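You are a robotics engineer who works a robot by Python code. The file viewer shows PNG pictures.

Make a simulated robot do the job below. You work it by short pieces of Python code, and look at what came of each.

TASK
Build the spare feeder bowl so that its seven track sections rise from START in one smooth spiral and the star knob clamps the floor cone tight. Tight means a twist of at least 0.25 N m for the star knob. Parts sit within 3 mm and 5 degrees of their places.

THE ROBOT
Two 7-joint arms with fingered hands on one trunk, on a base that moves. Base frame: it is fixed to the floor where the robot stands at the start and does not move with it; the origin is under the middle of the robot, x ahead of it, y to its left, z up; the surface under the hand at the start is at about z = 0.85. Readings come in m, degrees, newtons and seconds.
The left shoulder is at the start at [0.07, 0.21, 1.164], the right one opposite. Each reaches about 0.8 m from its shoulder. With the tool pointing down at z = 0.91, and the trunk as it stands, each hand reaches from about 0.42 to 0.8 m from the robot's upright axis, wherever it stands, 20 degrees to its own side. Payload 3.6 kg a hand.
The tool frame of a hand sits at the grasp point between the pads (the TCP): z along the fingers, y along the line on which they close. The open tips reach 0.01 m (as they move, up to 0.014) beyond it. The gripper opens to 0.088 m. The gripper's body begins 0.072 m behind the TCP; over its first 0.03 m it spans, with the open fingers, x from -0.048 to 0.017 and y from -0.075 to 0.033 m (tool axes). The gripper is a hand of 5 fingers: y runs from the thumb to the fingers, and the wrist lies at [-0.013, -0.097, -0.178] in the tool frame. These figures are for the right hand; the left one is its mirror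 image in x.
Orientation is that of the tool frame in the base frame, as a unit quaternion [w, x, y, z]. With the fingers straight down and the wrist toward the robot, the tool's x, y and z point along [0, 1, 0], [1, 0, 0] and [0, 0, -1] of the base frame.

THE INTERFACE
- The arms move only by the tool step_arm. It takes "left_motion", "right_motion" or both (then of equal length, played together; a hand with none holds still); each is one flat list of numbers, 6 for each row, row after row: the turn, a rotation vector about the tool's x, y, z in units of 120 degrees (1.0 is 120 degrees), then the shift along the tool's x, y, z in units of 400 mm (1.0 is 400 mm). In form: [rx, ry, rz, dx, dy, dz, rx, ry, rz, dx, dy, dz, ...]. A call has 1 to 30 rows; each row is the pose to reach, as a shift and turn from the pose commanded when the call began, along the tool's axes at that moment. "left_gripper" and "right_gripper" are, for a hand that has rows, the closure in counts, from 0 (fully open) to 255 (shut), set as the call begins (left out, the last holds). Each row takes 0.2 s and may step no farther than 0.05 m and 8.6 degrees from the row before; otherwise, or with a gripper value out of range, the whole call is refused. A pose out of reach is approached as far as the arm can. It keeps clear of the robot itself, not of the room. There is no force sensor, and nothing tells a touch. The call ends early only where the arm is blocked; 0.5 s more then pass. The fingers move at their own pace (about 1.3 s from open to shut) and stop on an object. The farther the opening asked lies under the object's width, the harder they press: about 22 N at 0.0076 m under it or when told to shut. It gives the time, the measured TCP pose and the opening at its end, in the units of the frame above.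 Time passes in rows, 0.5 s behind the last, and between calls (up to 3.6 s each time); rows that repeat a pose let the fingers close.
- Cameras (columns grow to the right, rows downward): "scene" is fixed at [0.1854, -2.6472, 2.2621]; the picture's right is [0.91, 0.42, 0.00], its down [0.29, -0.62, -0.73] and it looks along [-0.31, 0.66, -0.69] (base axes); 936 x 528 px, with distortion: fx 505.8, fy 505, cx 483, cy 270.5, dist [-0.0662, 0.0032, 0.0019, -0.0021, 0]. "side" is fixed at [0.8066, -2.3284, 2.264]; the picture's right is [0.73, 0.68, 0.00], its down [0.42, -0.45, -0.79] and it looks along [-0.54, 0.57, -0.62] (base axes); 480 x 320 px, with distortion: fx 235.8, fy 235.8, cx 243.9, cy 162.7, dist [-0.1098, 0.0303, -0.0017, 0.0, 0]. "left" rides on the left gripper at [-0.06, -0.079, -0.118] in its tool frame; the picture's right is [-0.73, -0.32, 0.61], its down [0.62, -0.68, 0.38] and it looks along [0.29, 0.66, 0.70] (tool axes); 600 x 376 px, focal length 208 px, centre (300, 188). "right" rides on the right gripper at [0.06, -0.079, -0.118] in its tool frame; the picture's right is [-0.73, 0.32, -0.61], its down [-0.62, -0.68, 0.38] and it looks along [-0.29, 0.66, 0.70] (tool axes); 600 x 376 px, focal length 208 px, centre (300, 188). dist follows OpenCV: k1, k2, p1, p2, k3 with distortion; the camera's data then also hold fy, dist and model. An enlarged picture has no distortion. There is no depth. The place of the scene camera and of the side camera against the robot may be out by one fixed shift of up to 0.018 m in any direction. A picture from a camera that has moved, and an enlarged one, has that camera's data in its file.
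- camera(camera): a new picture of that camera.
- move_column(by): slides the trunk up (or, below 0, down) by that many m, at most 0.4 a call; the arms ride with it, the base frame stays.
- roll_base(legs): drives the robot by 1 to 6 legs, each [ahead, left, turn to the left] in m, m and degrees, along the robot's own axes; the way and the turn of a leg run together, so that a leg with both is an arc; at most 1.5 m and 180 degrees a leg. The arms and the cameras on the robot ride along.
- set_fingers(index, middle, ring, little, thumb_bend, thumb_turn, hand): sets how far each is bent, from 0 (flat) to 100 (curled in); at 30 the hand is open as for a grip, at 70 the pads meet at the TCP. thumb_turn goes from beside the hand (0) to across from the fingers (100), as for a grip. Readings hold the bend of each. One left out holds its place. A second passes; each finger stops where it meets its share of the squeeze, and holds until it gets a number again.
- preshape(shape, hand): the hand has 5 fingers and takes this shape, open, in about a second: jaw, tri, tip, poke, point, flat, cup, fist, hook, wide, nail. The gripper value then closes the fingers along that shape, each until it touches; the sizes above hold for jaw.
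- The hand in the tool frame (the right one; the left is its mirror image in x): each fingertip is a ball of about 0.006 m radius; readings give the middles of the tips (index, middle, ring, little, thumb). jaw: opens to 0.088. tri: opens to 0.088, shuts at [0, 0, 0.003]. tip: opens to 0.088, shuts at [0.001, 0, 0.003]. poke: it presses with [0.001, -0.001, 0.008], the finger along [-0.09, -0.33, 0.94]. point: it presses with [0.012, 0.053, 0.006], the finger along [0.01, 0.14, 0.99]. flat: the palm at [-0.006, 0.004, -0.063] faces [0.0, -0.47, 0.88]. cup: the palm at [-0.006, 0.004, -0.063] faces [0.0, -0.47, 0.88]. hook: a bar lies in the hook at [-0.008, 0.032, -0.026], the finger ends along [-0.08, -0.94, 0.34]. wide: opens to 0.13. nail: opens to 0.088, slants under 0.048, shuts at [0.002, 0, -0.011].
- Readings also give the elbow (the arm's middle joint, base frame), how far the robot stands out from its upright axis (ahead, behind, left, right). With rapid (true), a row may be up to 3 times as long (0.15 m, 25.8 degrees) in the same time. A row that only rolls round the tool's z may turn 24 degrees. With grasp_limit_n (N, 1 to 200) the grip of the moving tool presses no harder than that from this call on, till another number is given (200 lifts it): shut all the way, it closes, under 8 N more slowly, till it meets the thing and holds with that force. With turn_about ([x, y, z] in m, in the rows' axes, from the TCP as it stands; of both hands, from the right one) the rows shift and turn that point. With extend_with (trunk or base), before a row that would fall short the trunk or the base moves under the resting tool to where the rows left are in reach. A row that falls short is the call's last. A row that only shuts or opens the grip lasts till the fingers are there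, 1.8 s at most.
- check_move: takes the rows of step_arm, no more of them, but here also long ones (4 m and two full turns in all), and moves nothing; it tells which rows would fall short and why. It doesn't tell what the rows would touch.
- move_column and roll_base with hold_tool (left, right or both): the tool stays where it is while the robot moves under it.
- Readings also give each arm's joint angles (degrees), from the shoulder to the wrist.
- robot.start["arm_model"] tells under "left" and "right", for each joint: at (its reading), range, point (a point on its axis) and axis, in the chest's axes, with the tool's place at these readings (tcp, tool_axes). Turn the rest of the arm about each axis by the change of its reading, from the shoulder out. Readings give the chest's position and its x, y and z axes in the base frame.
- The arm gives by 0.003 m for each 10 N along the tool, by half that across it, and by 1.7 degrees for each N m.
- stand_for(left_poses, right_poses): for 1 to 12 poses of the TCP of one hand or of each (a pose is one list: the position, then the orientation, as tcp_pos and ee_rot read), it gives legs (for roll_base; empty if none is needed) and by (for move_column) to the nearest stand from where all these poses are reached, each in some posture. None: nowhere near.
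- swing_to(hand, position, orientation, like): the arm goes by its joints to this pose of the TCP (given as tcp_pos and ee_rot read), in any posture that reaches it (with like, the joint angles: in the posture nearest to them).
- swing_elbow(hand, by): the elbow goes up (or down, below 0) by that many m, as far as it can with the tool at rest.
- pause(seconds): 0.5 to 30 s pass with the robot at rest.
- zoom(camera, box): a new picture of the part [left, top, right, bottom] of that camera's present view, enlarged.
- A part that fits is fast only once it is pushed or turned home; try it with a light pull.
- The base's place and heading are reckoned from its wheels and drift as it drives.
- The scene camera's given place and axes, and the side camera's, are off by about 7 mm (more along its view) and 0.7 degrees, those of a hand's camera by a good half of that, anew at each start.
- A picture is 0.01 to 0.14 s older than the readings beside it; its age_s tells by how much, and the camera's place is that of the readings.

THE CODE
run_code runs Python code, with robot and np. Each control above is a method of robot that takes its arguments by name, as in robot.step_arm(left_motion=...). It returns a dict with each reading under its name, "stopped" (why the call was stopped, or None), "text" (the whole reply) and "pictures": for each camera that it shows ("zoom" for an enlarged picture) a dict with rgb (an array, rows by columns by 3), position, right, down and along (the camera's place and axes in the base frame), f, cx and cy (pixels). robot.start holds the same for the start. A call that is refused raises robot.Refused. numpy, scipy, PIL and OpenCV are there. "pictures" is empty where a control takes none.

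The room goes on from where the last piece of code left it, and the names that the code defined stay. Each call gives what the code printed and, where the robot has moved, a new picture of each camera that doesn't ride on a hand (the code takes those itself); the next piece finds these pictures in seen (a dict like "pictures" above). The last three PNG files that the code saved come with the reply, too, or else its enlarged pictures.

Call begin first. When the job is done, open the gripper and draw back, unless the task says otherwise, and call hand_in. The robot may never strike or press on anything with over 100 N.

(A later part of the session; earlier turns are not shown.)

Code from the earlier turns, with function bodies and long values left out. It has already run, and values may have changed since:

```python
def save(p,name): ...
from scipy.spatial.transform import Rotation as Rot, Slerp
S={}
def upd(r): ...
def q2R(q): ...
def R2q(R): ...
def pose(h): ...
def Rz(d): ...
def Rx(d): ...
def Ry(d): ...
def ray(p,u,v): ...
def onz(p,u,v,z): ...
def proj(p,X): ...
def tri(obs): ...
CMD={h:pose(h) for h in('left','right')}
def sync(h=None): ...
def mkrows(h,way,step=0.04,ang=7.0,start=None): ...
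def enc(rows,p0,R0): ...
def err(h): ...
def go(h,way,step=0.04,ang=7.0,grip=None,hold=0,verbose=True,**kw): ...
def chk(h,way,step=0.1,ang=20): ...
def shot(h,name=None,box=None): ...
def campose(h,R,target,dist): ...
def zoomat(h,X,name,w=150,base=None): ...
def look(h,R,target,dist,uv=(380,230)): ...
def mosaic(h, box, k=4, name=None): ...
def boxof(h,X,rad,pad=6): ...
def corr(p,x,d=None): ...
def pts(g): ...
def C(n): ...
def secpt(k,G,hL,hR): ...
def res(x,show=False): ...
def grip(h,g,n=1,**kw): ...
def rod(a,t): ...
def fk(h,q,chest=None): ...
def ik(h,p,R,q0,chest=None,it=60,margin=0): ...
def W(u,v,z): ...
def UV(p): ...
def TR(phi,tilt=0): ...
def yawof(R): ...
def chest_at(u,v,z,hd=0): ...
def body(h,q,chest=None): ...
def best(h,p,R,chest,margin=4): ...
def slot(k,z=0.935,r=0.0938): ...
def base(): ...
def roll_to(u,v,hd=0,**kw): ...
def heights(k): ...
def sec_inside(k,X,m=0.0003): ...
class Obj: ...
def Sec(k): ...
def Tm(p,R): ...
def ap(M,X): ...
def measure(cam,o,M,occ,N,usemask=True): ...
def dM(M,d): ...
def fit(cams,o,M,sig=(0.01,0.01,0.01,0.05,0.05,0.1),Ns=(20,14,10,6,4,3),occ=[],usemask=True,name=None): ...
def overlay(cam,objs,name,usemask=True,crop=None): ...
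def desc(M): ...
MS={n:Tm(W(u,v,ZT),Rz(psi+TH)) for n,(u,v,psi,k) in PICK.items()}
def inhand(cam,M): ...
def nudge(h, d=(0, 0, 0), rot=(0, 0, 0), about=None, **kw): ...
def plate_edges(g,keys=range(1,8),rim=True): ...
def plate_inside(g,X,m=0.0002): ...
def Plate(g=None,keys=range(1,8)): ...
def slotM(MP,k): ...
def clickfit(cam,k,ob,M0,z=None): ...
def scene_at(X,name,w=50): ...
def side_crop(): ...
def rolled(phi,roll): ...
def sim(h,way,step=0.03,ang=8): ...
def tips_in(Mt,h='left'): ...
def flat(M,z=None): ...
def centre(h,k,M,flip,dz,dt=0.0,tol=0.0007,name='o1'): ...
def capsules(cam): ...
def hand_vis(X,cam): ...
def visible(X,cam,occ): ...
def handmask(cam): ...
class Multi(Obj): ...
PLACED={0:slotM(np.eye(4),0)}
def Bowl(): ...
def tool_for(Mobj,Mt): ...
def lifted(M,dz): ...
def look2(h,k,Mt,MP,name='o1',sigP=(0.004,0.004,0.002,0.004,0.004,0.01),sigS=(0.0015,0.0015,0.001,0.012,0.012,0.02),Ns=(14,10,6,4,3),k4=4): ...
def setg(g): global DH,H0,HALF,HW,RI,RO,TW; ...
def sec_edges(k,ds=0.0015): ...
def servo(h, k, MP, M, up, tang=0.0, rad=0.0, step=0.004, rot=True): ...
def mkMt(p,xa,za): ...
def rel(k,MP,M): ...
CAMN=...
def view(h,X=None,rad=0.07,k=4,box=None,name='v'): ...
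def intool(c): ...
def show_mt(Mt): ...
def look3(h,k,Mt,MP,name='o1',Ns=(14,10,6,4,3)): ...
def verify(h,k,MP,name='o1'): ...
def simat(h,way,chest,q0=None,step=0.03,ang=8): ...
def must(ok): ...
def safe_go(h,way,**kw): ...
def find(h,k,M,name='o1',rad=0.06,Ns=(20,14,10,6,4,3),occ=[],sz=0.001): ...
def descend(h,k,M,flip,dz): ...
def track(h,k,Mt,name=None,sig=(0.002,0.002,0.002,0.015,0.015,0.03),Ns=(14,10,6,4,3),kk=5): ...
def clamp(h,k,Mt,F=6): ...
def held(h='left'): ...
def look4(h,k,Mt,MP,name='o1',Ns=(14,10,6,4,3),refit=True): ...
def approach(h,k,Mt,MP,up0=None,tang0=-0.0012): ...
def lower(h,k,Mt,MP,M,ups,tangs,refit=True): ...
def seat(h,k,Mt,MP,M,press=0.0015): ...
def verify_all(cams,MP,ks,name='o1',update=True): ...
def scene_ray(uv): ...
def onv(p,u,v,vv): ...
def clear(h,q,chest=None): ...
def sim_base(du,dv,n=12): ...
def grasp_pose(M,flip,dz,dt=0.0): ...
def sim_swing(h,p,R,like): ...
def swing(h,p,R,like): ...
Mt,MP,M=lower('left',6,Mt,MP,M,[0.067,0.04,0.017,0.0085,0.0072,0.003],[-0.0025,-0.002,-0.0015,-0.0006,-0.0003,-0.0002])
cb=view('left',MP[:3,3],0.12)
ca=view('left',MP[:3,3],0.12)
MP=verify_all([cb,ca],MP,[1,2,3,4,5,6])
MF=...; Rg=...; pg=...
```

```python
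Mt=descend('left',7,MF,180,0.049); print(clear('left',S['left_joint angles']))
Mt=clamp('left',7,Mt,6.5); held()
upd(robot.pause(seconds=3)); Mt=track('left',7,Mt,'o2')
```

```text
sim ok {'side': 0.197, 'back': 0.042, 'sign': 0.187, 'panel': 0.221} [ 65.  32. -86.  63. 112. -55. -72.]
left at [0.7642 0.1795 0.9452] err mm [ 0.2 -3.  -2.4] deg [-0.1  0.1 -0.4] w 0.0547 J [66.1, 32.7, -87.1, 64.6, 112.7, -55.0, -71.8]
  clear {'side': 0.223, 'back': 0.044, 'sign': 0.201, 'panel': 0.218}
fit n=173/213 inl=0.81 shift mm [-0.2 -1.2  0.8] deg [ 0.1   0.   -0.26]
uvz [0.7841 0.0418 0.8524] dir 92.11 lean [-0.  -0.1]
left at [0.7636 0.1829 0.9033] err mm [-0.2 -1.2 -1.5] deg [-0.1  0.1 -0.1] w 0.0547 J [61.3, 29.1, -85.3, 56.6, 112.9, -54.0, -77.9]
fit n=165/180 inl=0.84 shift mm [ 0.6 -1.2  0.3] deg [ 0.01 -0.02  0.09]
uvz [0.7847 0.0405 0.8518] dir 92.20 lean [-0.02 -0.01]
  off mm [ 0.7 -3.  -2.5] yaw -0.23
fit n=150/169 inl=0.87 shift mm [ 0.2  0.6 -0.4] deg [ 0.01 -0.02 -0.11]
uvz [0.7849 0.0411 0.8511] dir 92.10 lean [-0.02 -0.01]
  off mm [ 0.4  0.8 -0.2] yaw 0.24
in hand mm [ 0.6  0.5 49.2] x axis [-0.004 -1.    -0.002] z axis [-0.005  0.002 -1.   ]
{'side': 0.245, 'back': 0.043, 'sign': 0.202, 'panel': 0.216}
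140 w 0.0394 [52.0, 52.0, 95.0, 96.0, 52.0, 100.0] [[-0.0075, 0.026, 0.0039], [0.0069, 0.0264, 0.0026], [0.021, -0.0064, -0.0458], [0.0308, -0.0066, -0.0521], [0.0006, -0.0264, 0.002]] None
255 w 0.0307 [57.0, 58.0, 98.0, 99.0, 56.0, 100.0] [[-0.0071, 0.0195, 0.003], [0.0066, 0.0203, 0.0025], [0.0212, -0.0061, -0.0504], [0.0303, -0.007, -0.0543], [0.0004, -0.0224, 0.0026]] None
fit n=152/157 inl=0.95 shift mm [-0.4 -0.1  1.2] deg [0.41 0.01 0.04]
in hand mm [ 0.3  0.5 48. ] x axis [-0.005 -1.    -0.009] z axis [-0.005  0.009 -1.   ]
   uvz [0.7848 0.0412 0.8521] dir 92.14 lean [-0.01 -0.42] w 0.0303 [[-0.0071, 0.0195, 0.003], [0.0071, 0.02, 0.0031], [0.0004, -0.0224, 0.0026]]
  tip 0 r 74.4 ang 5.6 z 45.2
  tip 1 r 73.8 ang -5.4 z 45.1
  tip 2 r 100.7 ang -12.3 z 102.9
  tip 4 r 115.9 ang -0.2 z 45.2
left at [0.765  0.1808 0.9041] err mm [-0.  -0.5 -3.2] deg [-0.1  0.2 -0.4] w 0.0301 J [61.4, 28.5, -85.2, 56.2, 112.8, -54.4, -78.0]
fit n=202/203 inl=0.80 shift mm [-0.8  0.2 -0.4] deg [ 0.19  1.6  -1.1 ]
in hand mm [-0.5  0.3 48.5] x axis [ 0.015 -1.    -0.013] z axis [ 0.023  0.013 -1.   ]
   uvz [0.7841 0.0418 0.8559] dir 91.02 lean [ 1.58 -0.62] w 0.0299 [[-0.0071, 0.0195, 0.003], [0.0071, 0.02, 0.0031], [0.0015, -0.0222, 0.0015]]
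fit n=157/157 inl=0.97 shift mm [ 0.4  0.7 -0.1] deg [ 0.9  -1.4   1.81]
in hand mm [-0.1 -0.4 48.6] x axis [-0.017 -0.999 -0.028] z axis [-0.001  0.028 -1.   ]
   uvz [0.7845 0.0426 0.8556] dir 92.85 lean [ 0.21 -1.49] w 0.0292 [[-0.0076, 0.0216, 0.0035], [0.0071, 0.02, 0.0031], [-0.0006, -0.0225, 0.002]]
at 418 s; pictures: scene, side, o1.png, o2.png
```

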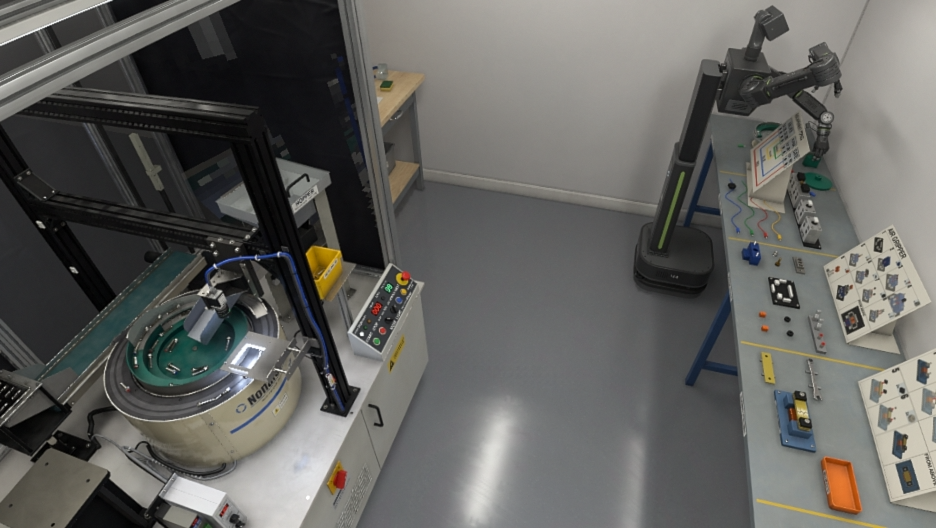

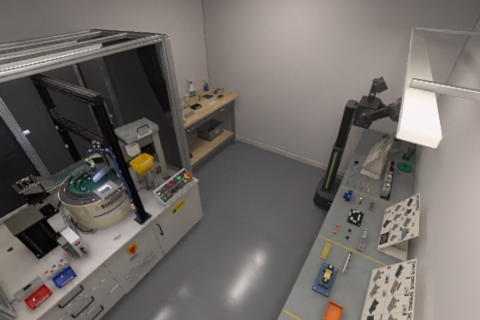

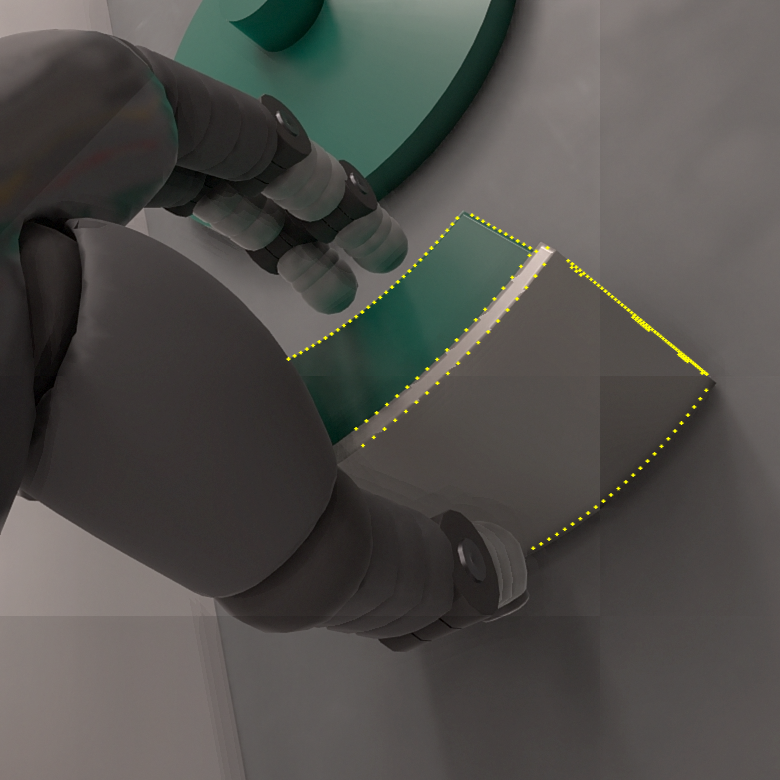

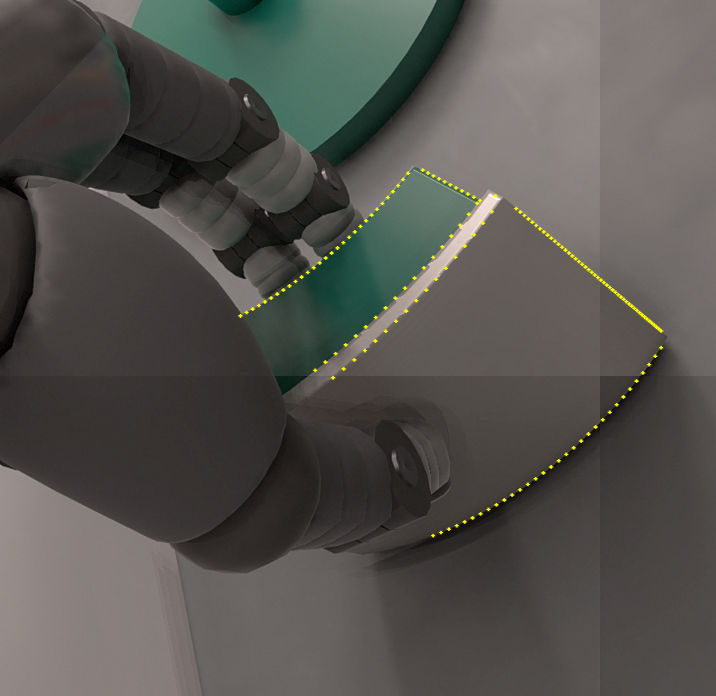

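```python
for i in range(3):
    upd(robot.pause(seconds=3)); Mt=track('left',7,Mt,'o2')
```

```text
fit n=198/201 inl=0.75 shift mm [0.6 0.1 0.1] deg [-0.1  -0.08 -2.51]
in hand mm [ 0.5 -0.4 48.4] x axis [ 0.026 -0.999 -0.026] z axis [-0.004  0.026 -1.   ]
   uvz [0.7851 0.0426 0.8558] dir 90.35 lean [ 0.06 -1.4 ] w 0.0294 [[-0.0068, 0.0202, 0.0039], [0.0072, 0.0198, 0.0028], [0.0015, -0.0225, 0.0019]]
fit n=159/160 inl=0.94 shift mm [-0.8 -0.5 -0.3] deg [-0.85  0.06  1.65]
in hand mm [-0.3  0.1 48.8] x axis [-0.003 -1.    -0.011] z axis [-0.002  0.011 -1.   ]
   uvz [0.7843 0.0421 0.8554] dir 92.00 lean [ 0.15 -0.54] w 0.0281 [[-0.0076, 0.0196, 0.0021], [0.0072, 0.0198, 0.0028], [-0.0009, -0.0221, 0.0022]]
fit n=202/202 inl=0.76 shift mm [-0.9  0.3 -0.2] deg [ 0.4   1.28 -0.31]
in hand mm [-1.1 -0.2 49. ] x axis [ 0.003 -1.    -0.019] z axis [ 0.02   0.019 -1.   ]
   uvz [0.7835 0.0424 0.8552] dir 91.68 lean [ 1.42 -0.95] w 0.0277 [[-0.0076, 0.0196, 0.0021], [0.0067, 0.0199, 0.0043], [0.0001, -0.0218, 0.0033]]
at 427 s; pictures: scene, side, o2.png
```

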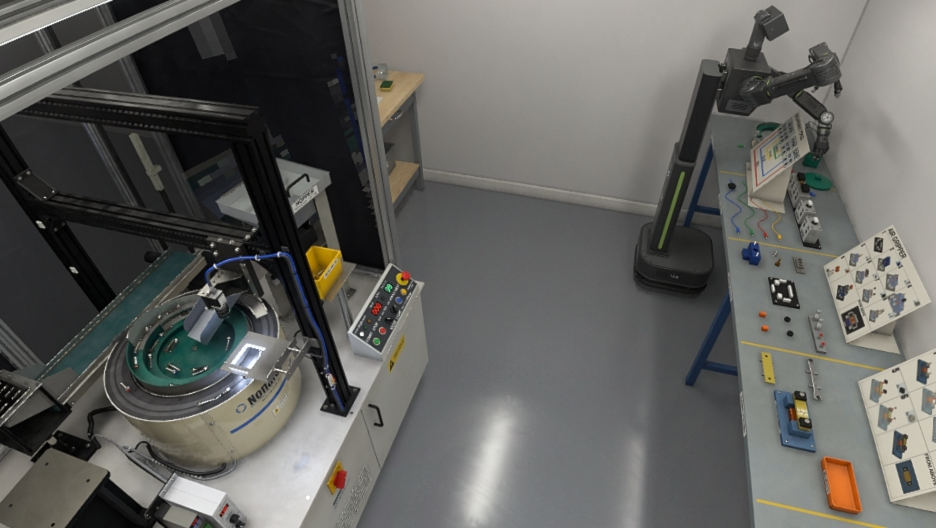

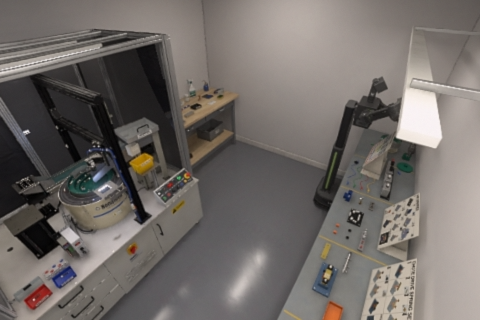

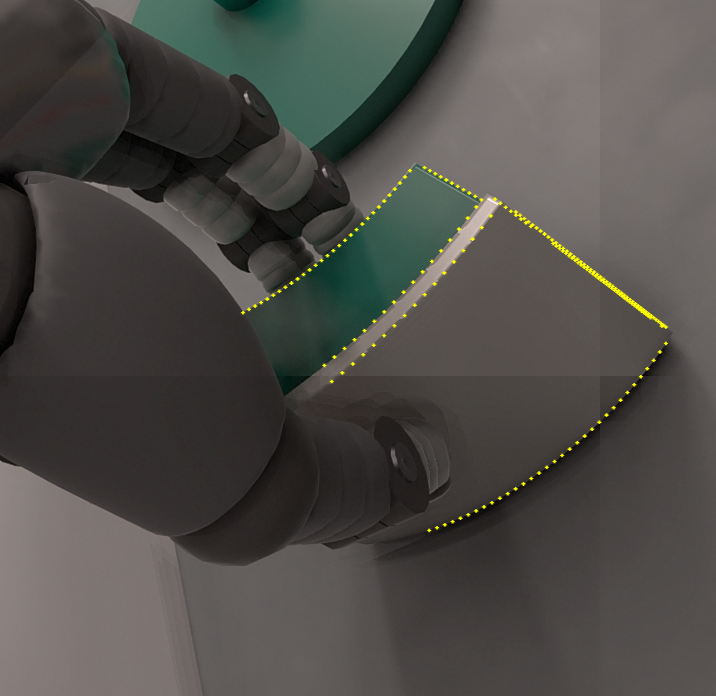

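```python
r=upd(robot.step_arm(left_motion=[0.0]*6*5,grasp_limit_n=5))
for i in range(4):
    upd(robot.pause(seconds=1.3)); Mt=track('left',7,Mt,'o2')
```

```text
fit n=201/202 inl=0.75 shift mm [ 0.2 -0.3 -0. ] deg [-0.75 -0.33 -0.58]
in hand mm [-0.9  0.1 49. ] x axis [ 0.013 -1.    -0.006] z axis [ 0.015  0.006 -1.   ]
   uvz [0.7837 0.0421 0.8552] dir 91.10 lean [ 1.09 -0.21] w 0.0288 [[-0.0076, 0.0196, 0.0021], [0.0065, 0.0203, 0.0026], [-0.0004, -0.0227, 0.0024]]
fit n=177/177 inl=0.88 shift mm [-1.4  0.4  0.4] deg [0.77 0.93 2.37]
in hand mm [-2.3 -0.3 48.6] x axis [-0.028 -0.999 -0.02 ] z axis [ 0.031  0.019 -0.999]
   uvz [0.7823 0.0423 0.8556] dir 93.47 lean [ 2.04 -0.92] w 0.0307 [[-0.0076, 0.0207, 0.0032], [0.0065, 0.0203, 0.0026], [-0.0013, -0.0235, 0.0023]]
fit n=200/200 inl=0.76 shift mm [ 0.3 -0.3 -0.3] deg [-0.44  0.26 -1.44]
in hand mm [-2.   0.1 48.9] x axis [-0.003 -1.    -0.012] z axis [ 0.035  0.012 -0.999]
   uvz [0.7826 0.0421 0.8553] dir 92.03 lean [ 2.28 -0.53] w 0.0299 [[-0.0076, 0.0207, 0.0032], [0.0065, 0.0203, 0.0026], [0.0001, -0.0238, 0.0019]]
fit n=200/200 inl=0.81 shift mm [ 0. -0.  0.] deg [-0.01  0.01 -0.02]
in hand mm [-1.9  0.1 48.9] x axis [-0.003 -1.    -0.012] z axis [ 0.035  0.012 -0.999]
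   uvz [0.7826 0.0421 0.8553] dir 92.01 lean [ 2.29 -0.52] w 0.0299 [[-0.0076, 0.0207, 0.0032], [0.0065, 0.0203, 0.0026], [0.0001, -0.0238, 0.0019]]
at 434 s; pictures: scene, side, o2.png
```

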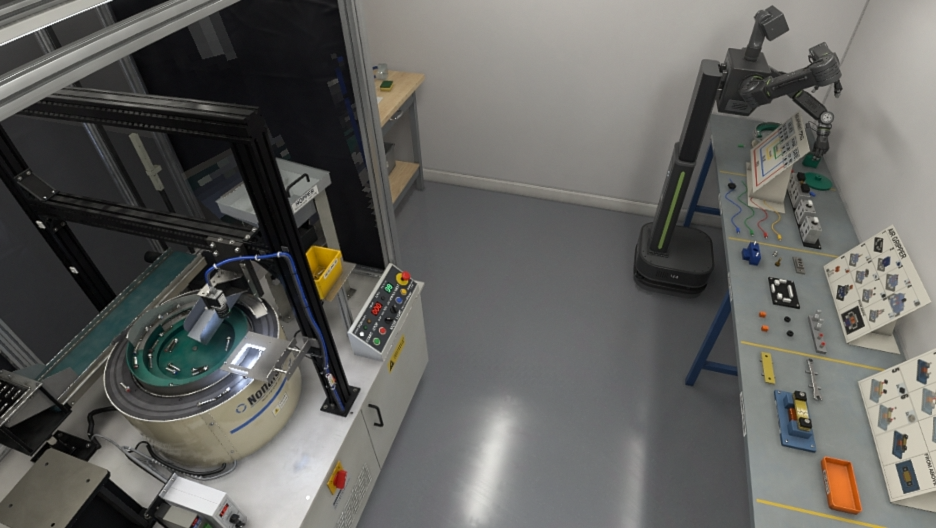

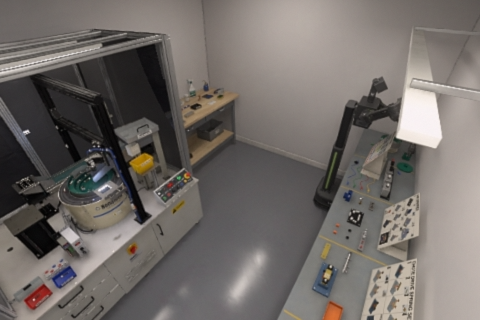

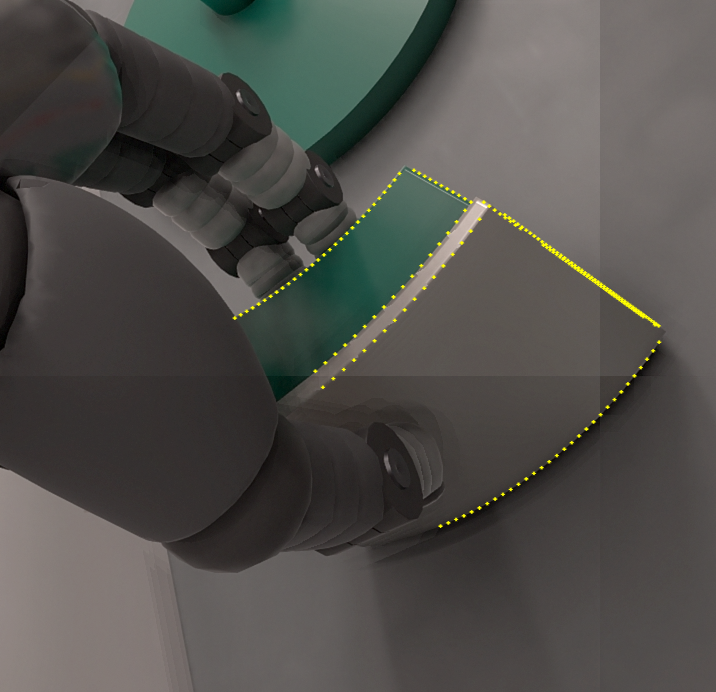

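```python
sync('left'); p,R=CMD['left']
safe_go('left',(p+W(0,0,0.03),R),step=0.005); held(); Mt=track('left',7,Mt)
if Mt[2,3]>0.051: raise RuntimeError('slipping')
safe_go('left',(p+W(0,0.02,0.168),R),step=0.007); held(); Mt=track('left',7,Mt)
if Mt[2,3]>0.051: raise RuntimeError('slipping')
safe_go('left',(W(0.745,0.15,1.072),TR(0)),step=0.01,ang=3.5); held()
if sim_base(-0.19,0)>0.03:
    r=roll_to(0.035,-0.088,0); held(); Mt=track('left',7,Mt,'o2')
    P=tool_for(lifted(slotM(MP,7),0.09),Mt); sim('left',[P,tool_for(slotM(MP,7),Mt)]); r=chk('left',[P,tool_for(slotM(MP,7),Mt)])
```

```text
sim ok {'side': 0.231, 'back': 0.04, 'sign': 0.207, 'panel': 0.218} [ 64.  31. -86.  61. 112. -56. -74.]
left at [0.7647 0.1802 0.9349] err mm [-0.2 -0.4  0.7] deg [0. 0. 0.] w 0.0299 J [64.7, 31.5, -86.6, 62.1, 112.8, -54.8, -73.7]
  clear {'side': 0.228, 'back': 0.042, 'sign': 0.207, 'panel': 0.219}
fit n=201/201 inl=0.85 shift mm [-0.1  0.1  0.6] deg [-0.27 -0.03 -0.09]
in hand mm [-2.  -0.  48.3] x axis [-0.001 -1.    -0.007] z axis [ 0.035  0.007 -0.999]
   uvz [0.7823 0.0418 0.8866] dir 91.92 lean [ 2.26 -0.26] w 0.0299 [[-0.0076, 0.0207, 0.0032], [0.0065, 0.0203, 0.0026], [0.0001, -0.0238, 0.0019]]
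sim ok {'side': 0.186, 'back': 0.04, 'sign': 0.192, 'panel': 0.225} [ 78.  41. -85.  76. 114. -64. -62.]
left at [0.7598 0.1994 1.0741] err mm [-1.6 -0.9  1.9] deg [0. 0. 0.] w 0.0298 J [77.1, 40.9, -83.7, 77.4, 112.8, -64.6, -60.6]
  clear {'side': 0.184, 'back': 0.043, 'sign': 0.193, 'panel': 0.261}
fit n=199/202 inl=0.85 shift mm [-0.2 -0.  -0.3] deg [0.1  0.26 0.03]
in hand mm [-2.2 -0.  48.6] x axis [-0.002 -1.    -0.009] z axis [ 0.04   0.009 -0.999]
   uvz [0.7807 0.0616 1.0255] dir 91.94 lean [ 2.52 -0.36] w 0.0298 [[-0.0076, 0.0207, 0.0032], [0.0065, 0.0203, 0.0026], [0.0001, -0.0238, 0.0019]]
sim ok {'side': 0.107, 'back': 0.054, 'sign': 0.124, 'panel': 0.269} [ 79.  62. -93. 117.  46. -63.  66.]
left at [0.706  0.2803 1.0722] err mm [-0.7  0.7  0.2] deg [ 0.1 -0.2 -0.1] w 0.0298 J [77.4, 62.0, -91.0, 117.3, 44.9, -63.4, 66.3]
  clear {'side': 0.107, 'back': 0.094, 'sign': 0.121, 'panel': 0.339}
{'lside': 0.107, 'lback': 0.094, 'lsign': 0.105, 'lpanel': 0.339, 'rside': 0.595, 'rback': 0.207, 'rsign': 0.131, 'rpanel': 0.353}
base [ 0.0385 -0.0846  0.2   ] None out [0.569, 0.267, 0.534, 0.426] chest z 1.3361
fit n=202/206 inl=0.97 shift mm [-0.3 -0.4 -0.2] deg [-0.56  0.02 -0.23]
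in hand mm [-2.6 -0.3 48.8] x axis [ 0.003 -1.    -0.01 ] z axis [ 0.049  0.01  -0.999]
   uvz [0.554  0.1455 1.0255] dir 179.64 lean [0.14 2.63] w 0.0298 [[-0.0076, 0.0207, 0.0032], [0.0065, 0.0203, 0.0026], [-0.0005, -0.0233, 0.0028]]
sim ok {'side': 0.117, 'back': 0.287, 'sign': 0.02, 'panel': 0.232} [  96.   27. -134.  105.   53.  -76.  138.]
every row is in reach
left fingertips at the last pose, as now bent (base frame): [[0.519, 0.212, 0.967], [0.507, 0.221, 0.968], [0.484, 0.207, 1.026], [0.475, 0.212, 1.031], [0.488, 0.182, 0.967]]
at 448 s; pictures: scene, side, o2.png
```

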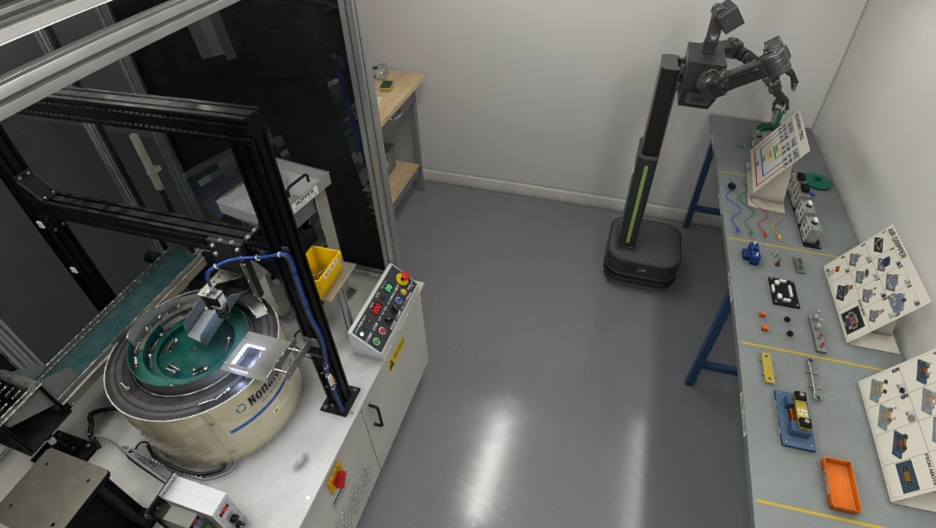

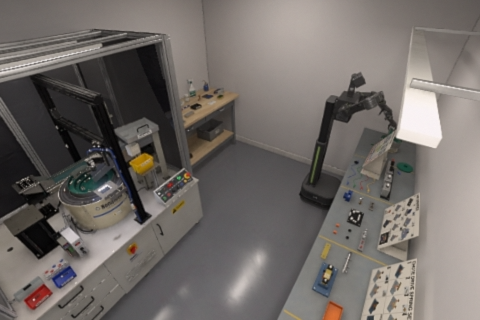

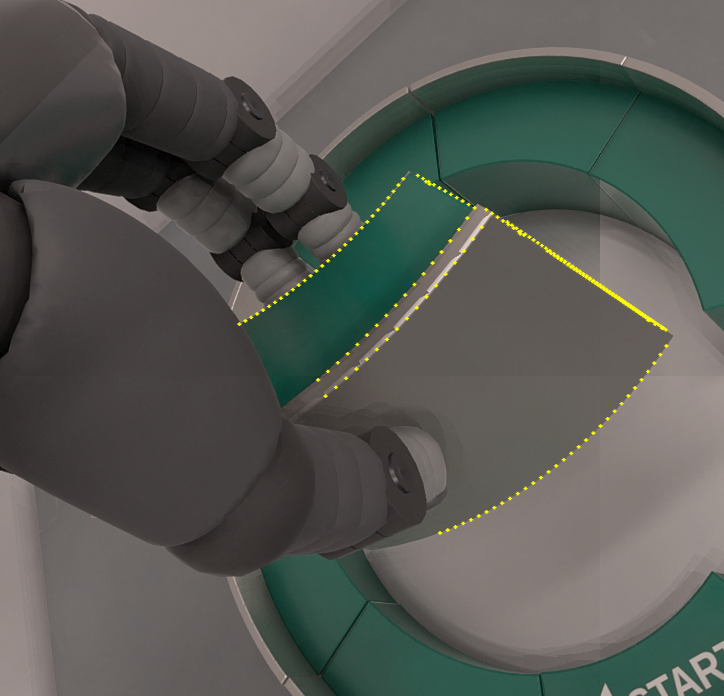

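```python
Mt,MP,M,nb=approach('left',7,Mt,MP,up0=0.088)
```

```text
sim ok {'side': 0.117, 'back': 0.287, 'sign': 0.02, 'panel': 0.232} [  96.   27. -134.  105.   53.  -76.  138.]
sim ok {'side': 0.117, 'back': 0.287, 'sign': 0.05, 'panel': 0.284} [ 107.   32. -131.  113.   62.  -81.  132.]
left at [0.5022 0.2    1.0592] err mm [ 1.4 -0.4  0.1] deg [0.1 0.  0.2] w 0.0298 J [107.5, 31.9, -130.7, 114.4, 61.5, -81.2, 132.4]
  clear {'side': 0.223, 'back': 0.321, 'sign': 0.051, 'panel': 0.285}
fit n=230/232 inl=0.88 shift mm [ 1.  -1.2 -0.5] deg [-1.29 -1.07 -0.13]
in hand mm [-4.2 -0.5 49.1] x axis [ 0.005 -1.    -0.012] z axis [ 0.078  0.013 -0.997]
   uvz [0.5308 0.1067 1.0099] dir -134.80 lean [-0.99  1.24] w 0.0298 [[-0.0076, 0.0207, 0.0032], [0.0065, 0.0203, 0.0026], [-0.0005, -0.0233, 0.0028]]
fit n=1536/1548 inl=0.86 shift mm [ 0.7 -1.7  0.9] deg [0.1  0.08 0.26]
fit n=231/232 inl=0.88 shift mm [ 0. -0. -0.] deg [-0.03 -0.03 -0.04]
in hand mm [-4.2 -0.5 49.1] x axis [ 0.006 -1.    -0.012] z axis [ 0.079  0.013 -0.997]
plate uvz [0.5946 0.1725 0.9229] dir -179.57 lean [ 0.08 -0.1 ] w 0.0298
REL rad,tang,up mm [-1.01  0.58 87.  ] rot deg [ 1.75 -0.2  -0.27]
at 451 s; pictures: scene, side, o1.png
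```

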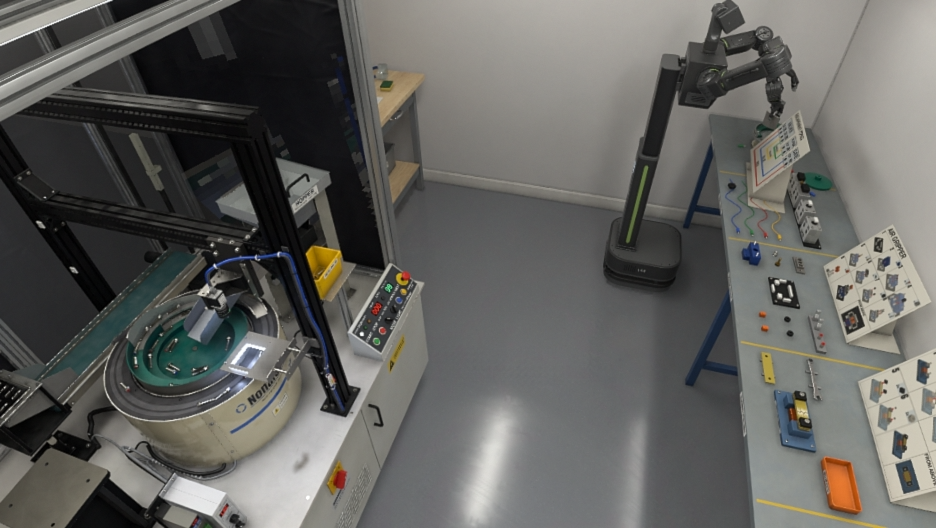

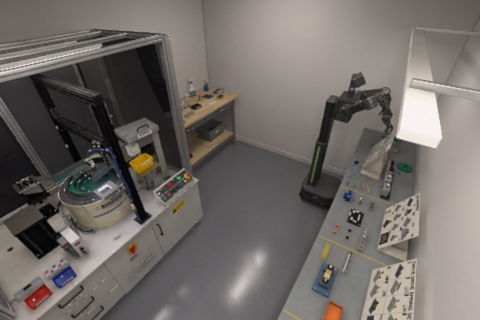

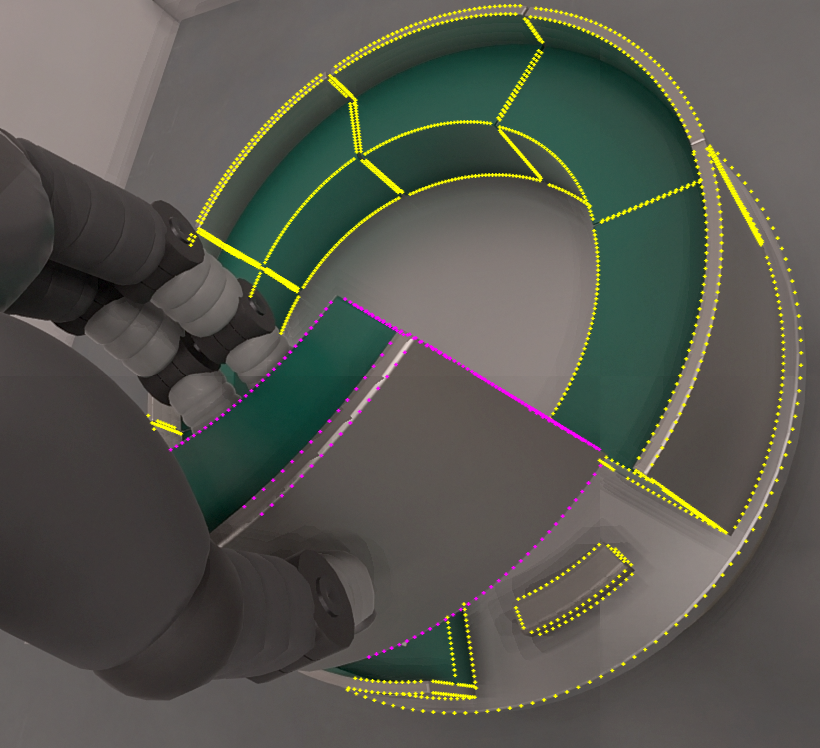

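```python
def servo2(h,k,MP,M,up,tang,rad,step=0.004,yaw=True):
    Mg=slotM(MP,k)@Tm([rad,tang,up],np.eye(3)); a=np.degrees(Rot.from_matrix(Mg[:3,:3]@M[:3,:3].T).as_rotvec())[2] if yaw else 0
    Q=Rz(a); p,R=CMD[h]; pm,_=pose(h); d=(Mg[:3,3]+Q@(pm-M[:3,3]))-pm
    return go(h,(p+d,Q@R),step=step,ang=2)
for up,tg,rad in[(0.074,-0.002,0.003),(0.05,-0.002,0.003),(0.033,0,0.003),(0.033,0,0.003)]:
    must(servo2('left',7,MP,M,up,tg,rad)); Mt,MP,M=look4('left',7,Mt,MP); held(); print(clear('left',S['left_joint angles']))
    Rel=np.linalg.inv(slotM(MP,7))@M
    if abs(Rel[2,3]-up)>0.003: raise RuntimeError('held up')
```

```text
left at [0.4971 0.2001 1.0457] err mm [ 0.7  1.5 -0.4] deg [-0.1  0.3 -0.2] w 0.0298 J [110.8, 27.1, -138.1, 114.5, 63.1, -75.3, 137.3]
fit n=1506/1525 inl=0.86 shift mm [-0.3  0.9 -0.8] deg [-0.09  0.22 -0.1 ]
fit n=229/229 inl=0.88 shift mm [-0.1  0.1 -0.1] deg [ 0.12  0.17 -0.03]
in hand mm [-4.  -0.5 49.2] x axis [ 0.006 -1.    -0.013] z axis [ 0.075  0.013 -0.997]
plate uvz [0.5943 0.1733 0.9221] dir -179.66 lean [ 0.31 -0.01] w 0.0298
REL rad,tang,up mm [ 2.75 -3.1  73.88] rot deg [ 1.48 -0.3  -0.3 ]
{'side': 0.244, 'back': 0.326, 'sign': 0.048, 'panel': 0.277}
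left at [0.4982 0.197  1.021 ] err mm [ 1.2 -0.7 -1.3] deg [-0.1  0.2  0.1] w 0.0298 J [106.9, 25.9, -138.4, 112.1, 61.0, -74.8, 139.2]
fit n=1399/1430 inl=0.82 shift mm [ 0.4 -1.4  0.1] deg [-0.04 -0.13  0.05]
fit n=229/229 inl=0.86 shift mm [ 0.   0.  -0.1] deg [ 0. -0. -0.]
in hand mm [-4.  -0.5 49.3] x axis [ 0.006 -1.    -0.013] z axis [ 0.075  0.013 -0.997]
plate uvz [0.5947 0.1719 0.9221] dir -179.61 lean [0.18 0.03] w 0.0298
REL rad,tang,up mm [ 3.7  -1.54 49.15] rot deg [ 1.48 -0.3   0.23]
{'side': 0.25, 'back': 0.326, 'sign': 0.036, 'panel': 0.26}
left at [0.4998 0.1968 1.0052] err mm [ 1.2 -0.6 -0.9] deg [-0.1  0.2  0.3] w 0.0298 J [104.4, 25.2, -138.6, 110.4, 59.4, -74.2, 139.9]
fit n=1338/1357 inl=0.83 shift mm [ 0.4 -0.3 -0.2] deg [-0.05 -0.06  0.04]
fit n=217/228 inl=0.86 shift mm [-0.   0.1 -0.1] deg [0.02 0.02 0.04]
in hand mm [-4.  -0.4 49.4] x axis [ 0.006 -1.    -0.013] z axis [ 0.075  0.013 -0.997]
plate uvz [0.5951 0.1717 0.922 ] dir -179.57 lean [0.12 0.07] w 0.0298
REL rad,tang,up mm [ 2.99 -0.66 33.41] rot deg [ 1.37 -0.32  0.23]
{'side': 0.253, 'back': 0.325, 'sign': 0.029, 'panel': 0.25}
left at [0.499  0.1976 1.0049] err mm [-0.2  0.6 -0.8] deg [-0.1  0.3  0.2] w 0.0298 J [104.4, 25.2, -138.7, 110.4, 59.1, -74.0, 139.7]
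fit n=1333/1361 inl=0.82 shift mm [-0.9  1.2  0.3] deg [0.03 0.02 0.05]
fit n=221/233 inl=0.86 shift mm [ 0.1 -0.1 -0. ] deg [-0.11 -0.15 -0.06]
in hand mm [-4.2 -0.4 49.5] x axis [ 0.007 -1.    -0.012] z axis [ 0.078  0.013 -0.997]
plate uvz [0.5942 0.1729 0.9223] dir -179.52 lean [0.14 0.05] w 0.0298
REL rad,tang,up mm [ 3.02 -0.32 32.78] rot deg [ 1.48 -0.34 -0.24]
{'side': 0.253, 'back': 0.324, 'sign': 0.029, 'panel': 0.25}
at 456 s; pictures: scene, side, o1.png
```

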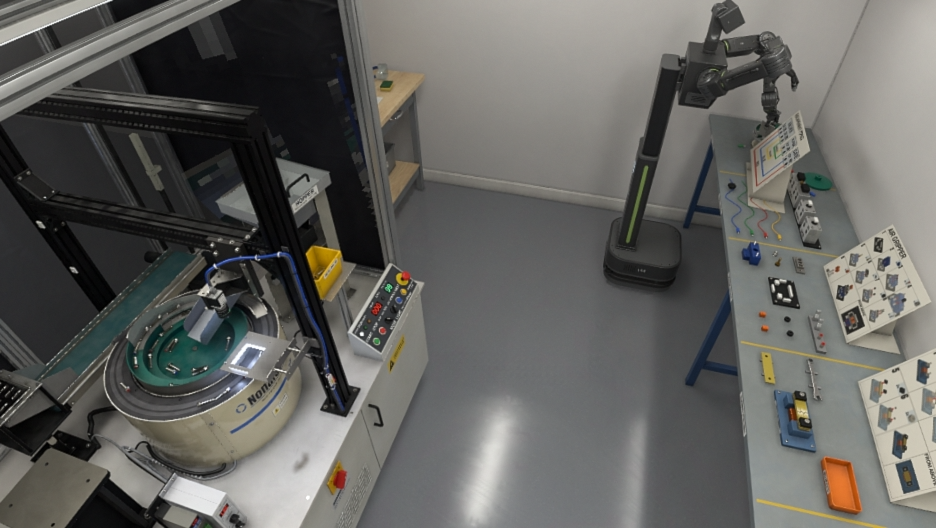

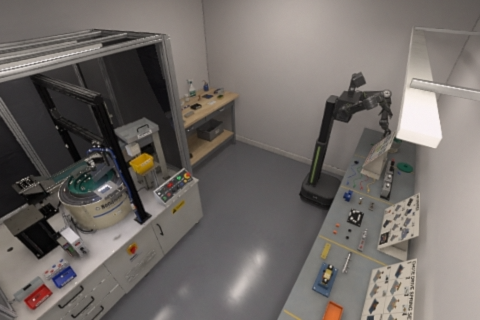

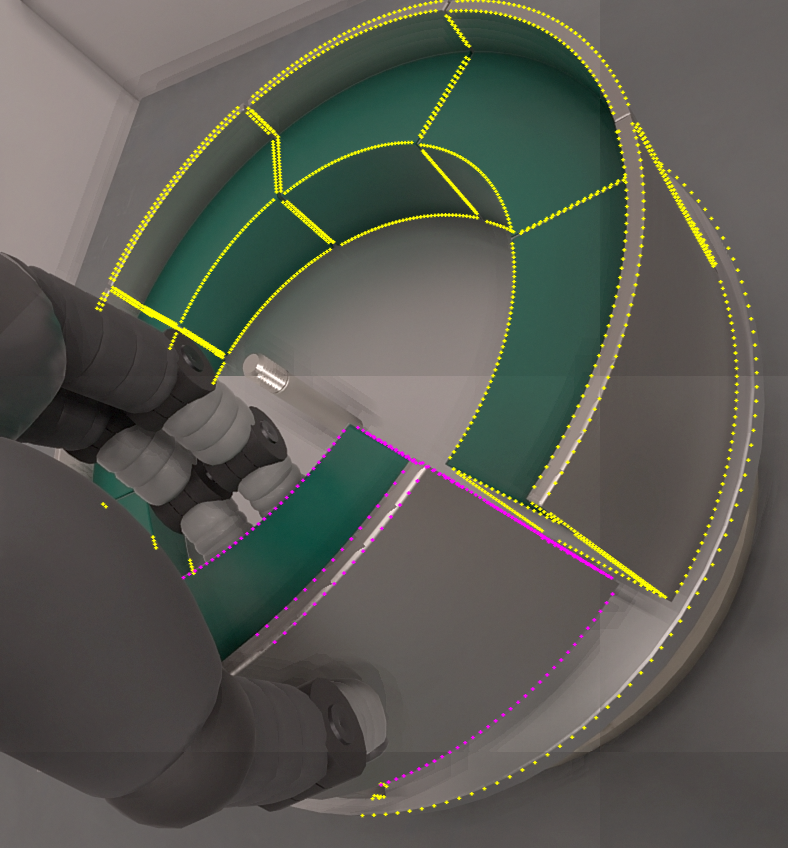

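```python
for up,tg,rad in[(0.02,0.0002,0.003),(0.0095,0.0003,0.002),(0.0085,0.0003,0.0002),(0.008,0.0003,0.0002),(0.0035,0.0003,0.0001)]:
    must(servo2('left',7,MP,M,up,tg,rad,step=0.002,yaw=up>0.008)); Mt,MP,M=look4('left',7,Mt,MP); held(); print(clear('left',S['left_joint angles']))
    Rel=np.linalg.inv(slotM(MP,7))@M
    if abs(Rel[2,3]-up)>0.003: raise RuntimeError('held up')
```

```text
left at [0.5001 0.1973 0.9938] err mm [0.5 0.6 0.9] deg [-0.1  0.5 -0.2] w 0.0298 J [103.5, 24.1, -139.7, 109.1, 58.7, -72.8, 140.4]
fit n=1302/1324 inl=0.84 shift mm [-0.4 -0.2  0.4] deg [-0.04  0.1  -0.08]
fit n=262/262 inl=0.83 shift mm [ 0.3 -0.4  0. ] deg [-0.31 -0.4  -0.11]
in hand mm [-4.7 -0.5 49.4] x axis [ 0.009 -1.    -0.011] z axis [ 0.087  0.012 -0.996]
plate uvz [0.5939 0.1727 0.9227] dir -179.60 lean [0.24 0.08] w 0.0298
REL rad,tang,up mm [ 2.41  1.46 21.18] rot deg [ 1.96 -0.34 -0.38]
{'side': 0.258, 'back': 0.322, 'sign': 0.023, 'panel': 0.241}
left at [0.4998 0.1967 0.9806] err mm [ 1.  -1.  -0.6] deg [-0.1  0.5 -0.1] w 0.0298 J [101.5, 23.7, -139.8, 107.9, 57.7, -72.7, 141.5]
fit n=1272/1291 inl=0.83 shift mm [ 0.9 -0.8 -0.5] deg [ 0.02 -0.01  0.06]
fit n=260/262 inl=0.83 shift mm [-0.4  0.   0.1] deg [ 0.03  0.43 -0.13]
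in hand mm [-4.4 -0.7 49.3] x axis [ 0.011 -1.    -0.016] z axis [ 0.081  0.017 -0.997]
plate uvz [0.5948 0.1719 0.9221] dir -179.55 lean [0.23 0.06] w 0.0298
REL rad,tang,up mm [3.34 0.03 8.62] rot deg [ 1.65 -0.62 -0.09]
{'side': 0.26, 'back': 0.324, 'sign': 0.019, 'panel': 0.235}
left at [0.5016 0.1998 0.9806] err mm [ 0.8 -0.3 -0.5] deg [-0.1  0.5 -0.1] w 0.0298 J [101.5, 24.0, -139.8, 107.5, 57.7, -72.4, 140.9]
fit n=1289/1307 inl=0.84 shift mm [ 0.1  0.6 -0.1] deg [ 0.03  0.03 -0.06]
fit n=261/263 inl=0.85 shift mm [ 0.6 -0.4 -0. ] deg [-0.3  -0.78  0.34]
in hand mm [-5.1 -0.6 49.3] x axis [ 0.005 -1.    -0.01 ] z axis [ 0.095  0.011 -0.995]
plate uvz [0.5948 0.1725 0.9221] dir -179.61 lean [0.26 0.03] w 0.0298
REL rad,tang,up mm [0.11 1.   8.69] rot deg [ 2.46 -0.28  0.29]
{'side': 0.259, 'back': 0.321, 'sign': 0.02, 'panel': 0.236}
left at [0.5008 0.1997 0.9797] err mm [ 0.6 -0.8 -0.7] deg [-0.1  0.5 -0.1] w 0.0298 J [101.5, 24.1, -139.9, 107.6, 57.5, -72.4, 141.0]
fit n=1283/1305 inl=0.84 shift mm [-0.3 -0.6 -0.3] deg [0.02 0.03 0.03]
fit n=259/264 inl=0.73 shift mm [ 0.5 -0.4 -0.3] deg [-0.38 -0.64  0.73]
in hand mm [-5.8 -0.5 49.5] x axis [-0.008 -1.    -0.008] z axis [ 0.108  0.007 -0.994]
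plate uvz [0.5945 0.1719 0.9217] dir -179.58 lean [0.3  0.01] w 0.0298
REL rad,tang,up mm [-0.1   0.77  7.85] rot deg [ 3.23 -0.08  0.99]
{'side': 0.258, 'back': 0.322, 'sign': 0.021, 'panel': 0.236}
left at [0.5008 0.2002 0.9749] err mm [ 1.1 -0.4 -1.2] deg [-0.1  0.5 -0.1] w 0.0298 J [100.7, 23.9, -139.9, 107.1, 57.0, -72.3, 141.3]
fit n=1258/1281 inl=0.83 shift mm [0.7 0.7 0. ] deg [-0.03 -0.03 -0.01]
fit n=250/262 inl=0.89 shift mm [-0.8  0.8  0.1] deg [ 0.5   1.05 -0.89]
in hand mm [-4.7 -0.5 49.5] x axis [ 0.008 -1.    -0.014] z axis [ 0.088  0.014 -0.996]
plate uvz [0.5953 0.1725 0.9217] dir -179.59 lean [0.27 0.04] w 0.0298
REL rad,tang,up mm [ 0.48 -0.68  3.14] rot deg [ 2.08 -0.47  0.12]
{'side': 0.259, 'back': 0.322, 'sign': 0.02, 'panel': 0.234}
at 461 s; pictures: scene, side, o1.png
```

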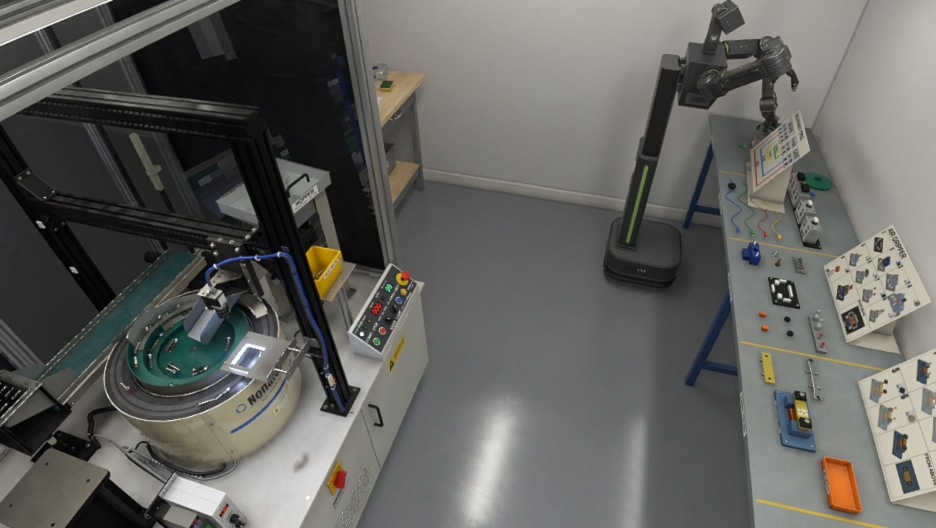

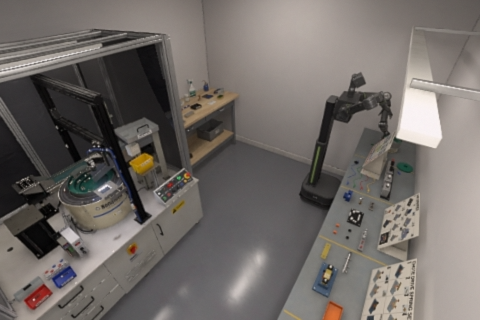

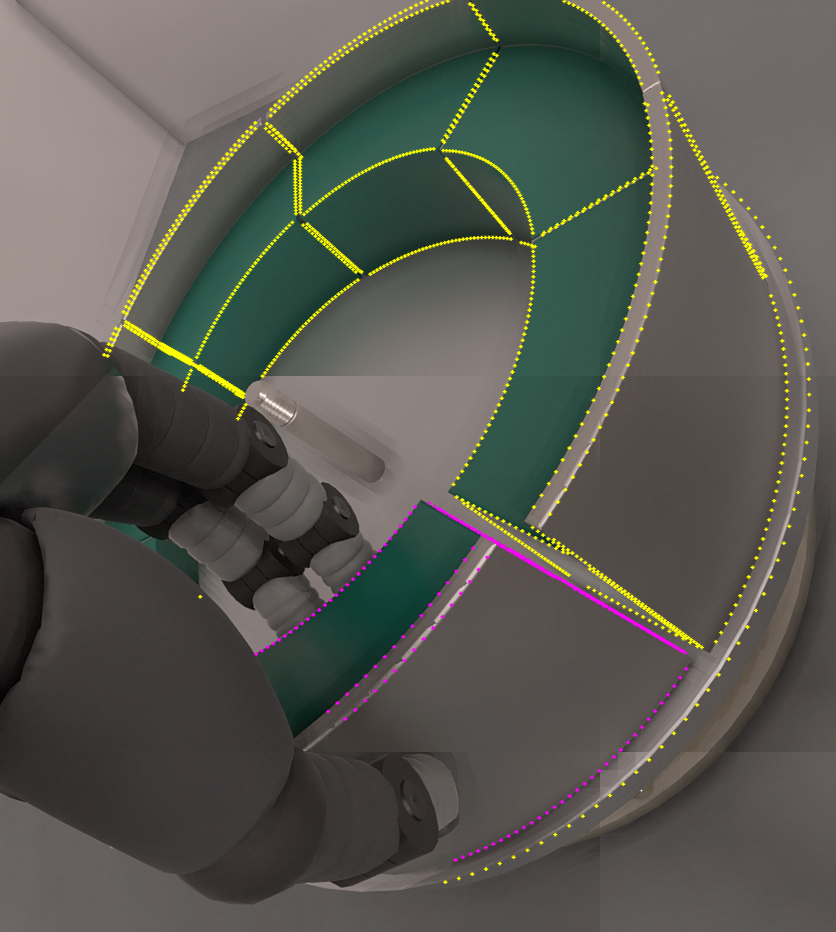

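```python
tdir=UV(slotM(MP,7)[:3,1])
must(nudge('left',0.0018*tdir+[0,0,-0.0042],step=0.001)); Mt,MP,M=look4('left',7,Mt,MP)
grip('left',115); must(nudge('left',(0,0,0.045),step=0.008)); must(nudge('left',(0,0,0.03)))
PLACED[7]=slotM(np.eye(4),7)
sync('left'); safe_go('left',(W(0.53,0.25,1.10),TR(5)))
ca=view('left',MP[:3,3],0.125)
safe_go('left',(W(0.56,0.20,1.10),TR(-75)))
cb=view('left',MP[:3,3],0.125)
MP=verify_all([cb,ca],MP,[1,2,3,4,5,6,7])
```

```text
left at [0.5022 0.1988 0.9727] err mm [ 1.1 -0.7  0.8] deg [-0.1  0.5 -0.1] w 0.03 J [100.2, 23.6, -139.9, 106.5, 56.8, -72.2, 141.3]
fit n=1251/1272 inl=0.85 shift mm [ 0.1 -0.9  0.6] deg [-0.04  0.01 -0.  ]
fit n=233/262 inl=0.79 shift mm [ 0.8 -0.   0. ] deg [ 0.14 -0.84  0.42]
in hand mm [-5.3  0.1 49.5] x axis [ 0.    -1.    -0.002] z axis [ 0.097  0.002 -0.995]
plate uvz [0.5953 0.1717 0.9223] dir -179.60 lean [0.28 0.08] w 0.03
REL rad,tang,up mm [-0.29  1.2   0.28] rot deg [2.56 0.26 0.53]
115 w 0.0478 [48.0, 48.0, 95.0, 97.0, 48.0, 100.0] [[-0.0068, 0.0297, 0.0029], [0.0069, 0.0297, 0.0028], [0.0209, -0.0044, -0.0468], [0.0301, -0.0071, -0.0528], [0.0002, -0.0303, 0.0022]] None
left at [0.5024 0.1994 1.0148] err mm [ 1.3 -0.1 -2.1] deg [-0.1  0.2 -0.1] w 0.0478 J [106.7, 25.2, -139.1, 110.8, 61.2, -73.6, 138.9]
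left at [0.5014 0.1992 1.044 ] err mm [ 0.3 -0.3 -2.9] deg [-0.   0.4 -0.1] w 0.0479 J [110.6, 27.1, -137.5, 113.2, 64.1, -75.4, 136.2]
sim ok {'side': 0.082, 'back': 0.306, 'sign': 0.071, 'panel': 0.301} [ 129.   71. -147.  118.   55.  -46.   67.]
left at [0.4759 0.3422 1.1048] err mm [-1.5  2.3  4.8] deg [-0.  -0.4  0.2] w 0.0479 J [110.9, 76.9, -124.6, 119.2, 53.4, -52.6, 61.8]
  clear {'side': 0.071, 'back': 0.31, 'sign': 0.241, 'panel': 0.465}
sim ok {'side': 0.073, 'back': 0.278, 'sign': 0.198, 'panel': 0.385} [  99.   61. -114.   86.  131.  -55.  -68.]
left at [0.5144 0.2965 1.1029] err mm [-1.3  0.5  2.9] deg [-0.3 -0.3  0.1] w 0.0479 J [95.2, 62.7, -107.7, 87.3, 127.3, -56.5, -65.4]
  clear {'side': 0.105, 'back': 0.282, 'sign': 0.197, 'panel': 0.387}
fit n=1785/1786 inl=0.75 shift mm [-3.1 -0.4  1.8] deg [-0.22 -0.11 -0.23]
fit n=298/298 inl=0.63 shift mm [ 0.2 -0.1 -0.1] deg [ 0.01 -0.02  0.04]
fit n=2213/2234 inl=0.80 shift mm [-2.3  0.6  2.6] deg [-0.11  0.07 -0.19]
fit n=304/304 inl=0.86 shift mm [ 0.1  0.1 -0.3] deg [0.02 0.   0.03]
1 fit n=459/475 inl=0.88 s REL rad,tang,up mm [ 0.25  0.71 -0.16] rot deg [ 0.19 -0.32 -0.19]
2 fit n=484/484 inl=0.93 s REL rad,tang,up mm [-0.09  0.25 -0.3 ] rot deg [-0.14  0.05 -0.28]
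3 fit n=429/429 inl=0.97 s REL rad,tang,up mm [0.1  0.38 0.25] rot deg [ 0.23 -0.36  0.3 ]
4 fit n=359/359 inl=0.94 s REL rad,tang,up mm [-0.13 -0.57  0.03] rot deg [ 0.19 -0.12  0.09]
5 fit n=443/443 inl=0.99 s REL rad,tang,up mm [ 0.01 -0.6  -0.22] rot deg [ 0.13  0.51 -0.08]
6 fit n=509/533 inl=0.89 s REL rad,tang,up mm [ 0.29  0.62 -0.53] rot deg [0.18 0.49 0.81]
7 fit n=664/684 inl=0.88 s REL rad,tang,up mm [-0.21 -0.98  0.14] rot deg [-0.17  0.14  0.6 ]
uvz [0.5931 0.1724 0.9241] dir -179.75 lean [0.07 0.1 ]
at 472 s; pictures: scene, side, o1.png, o1raw.png
```

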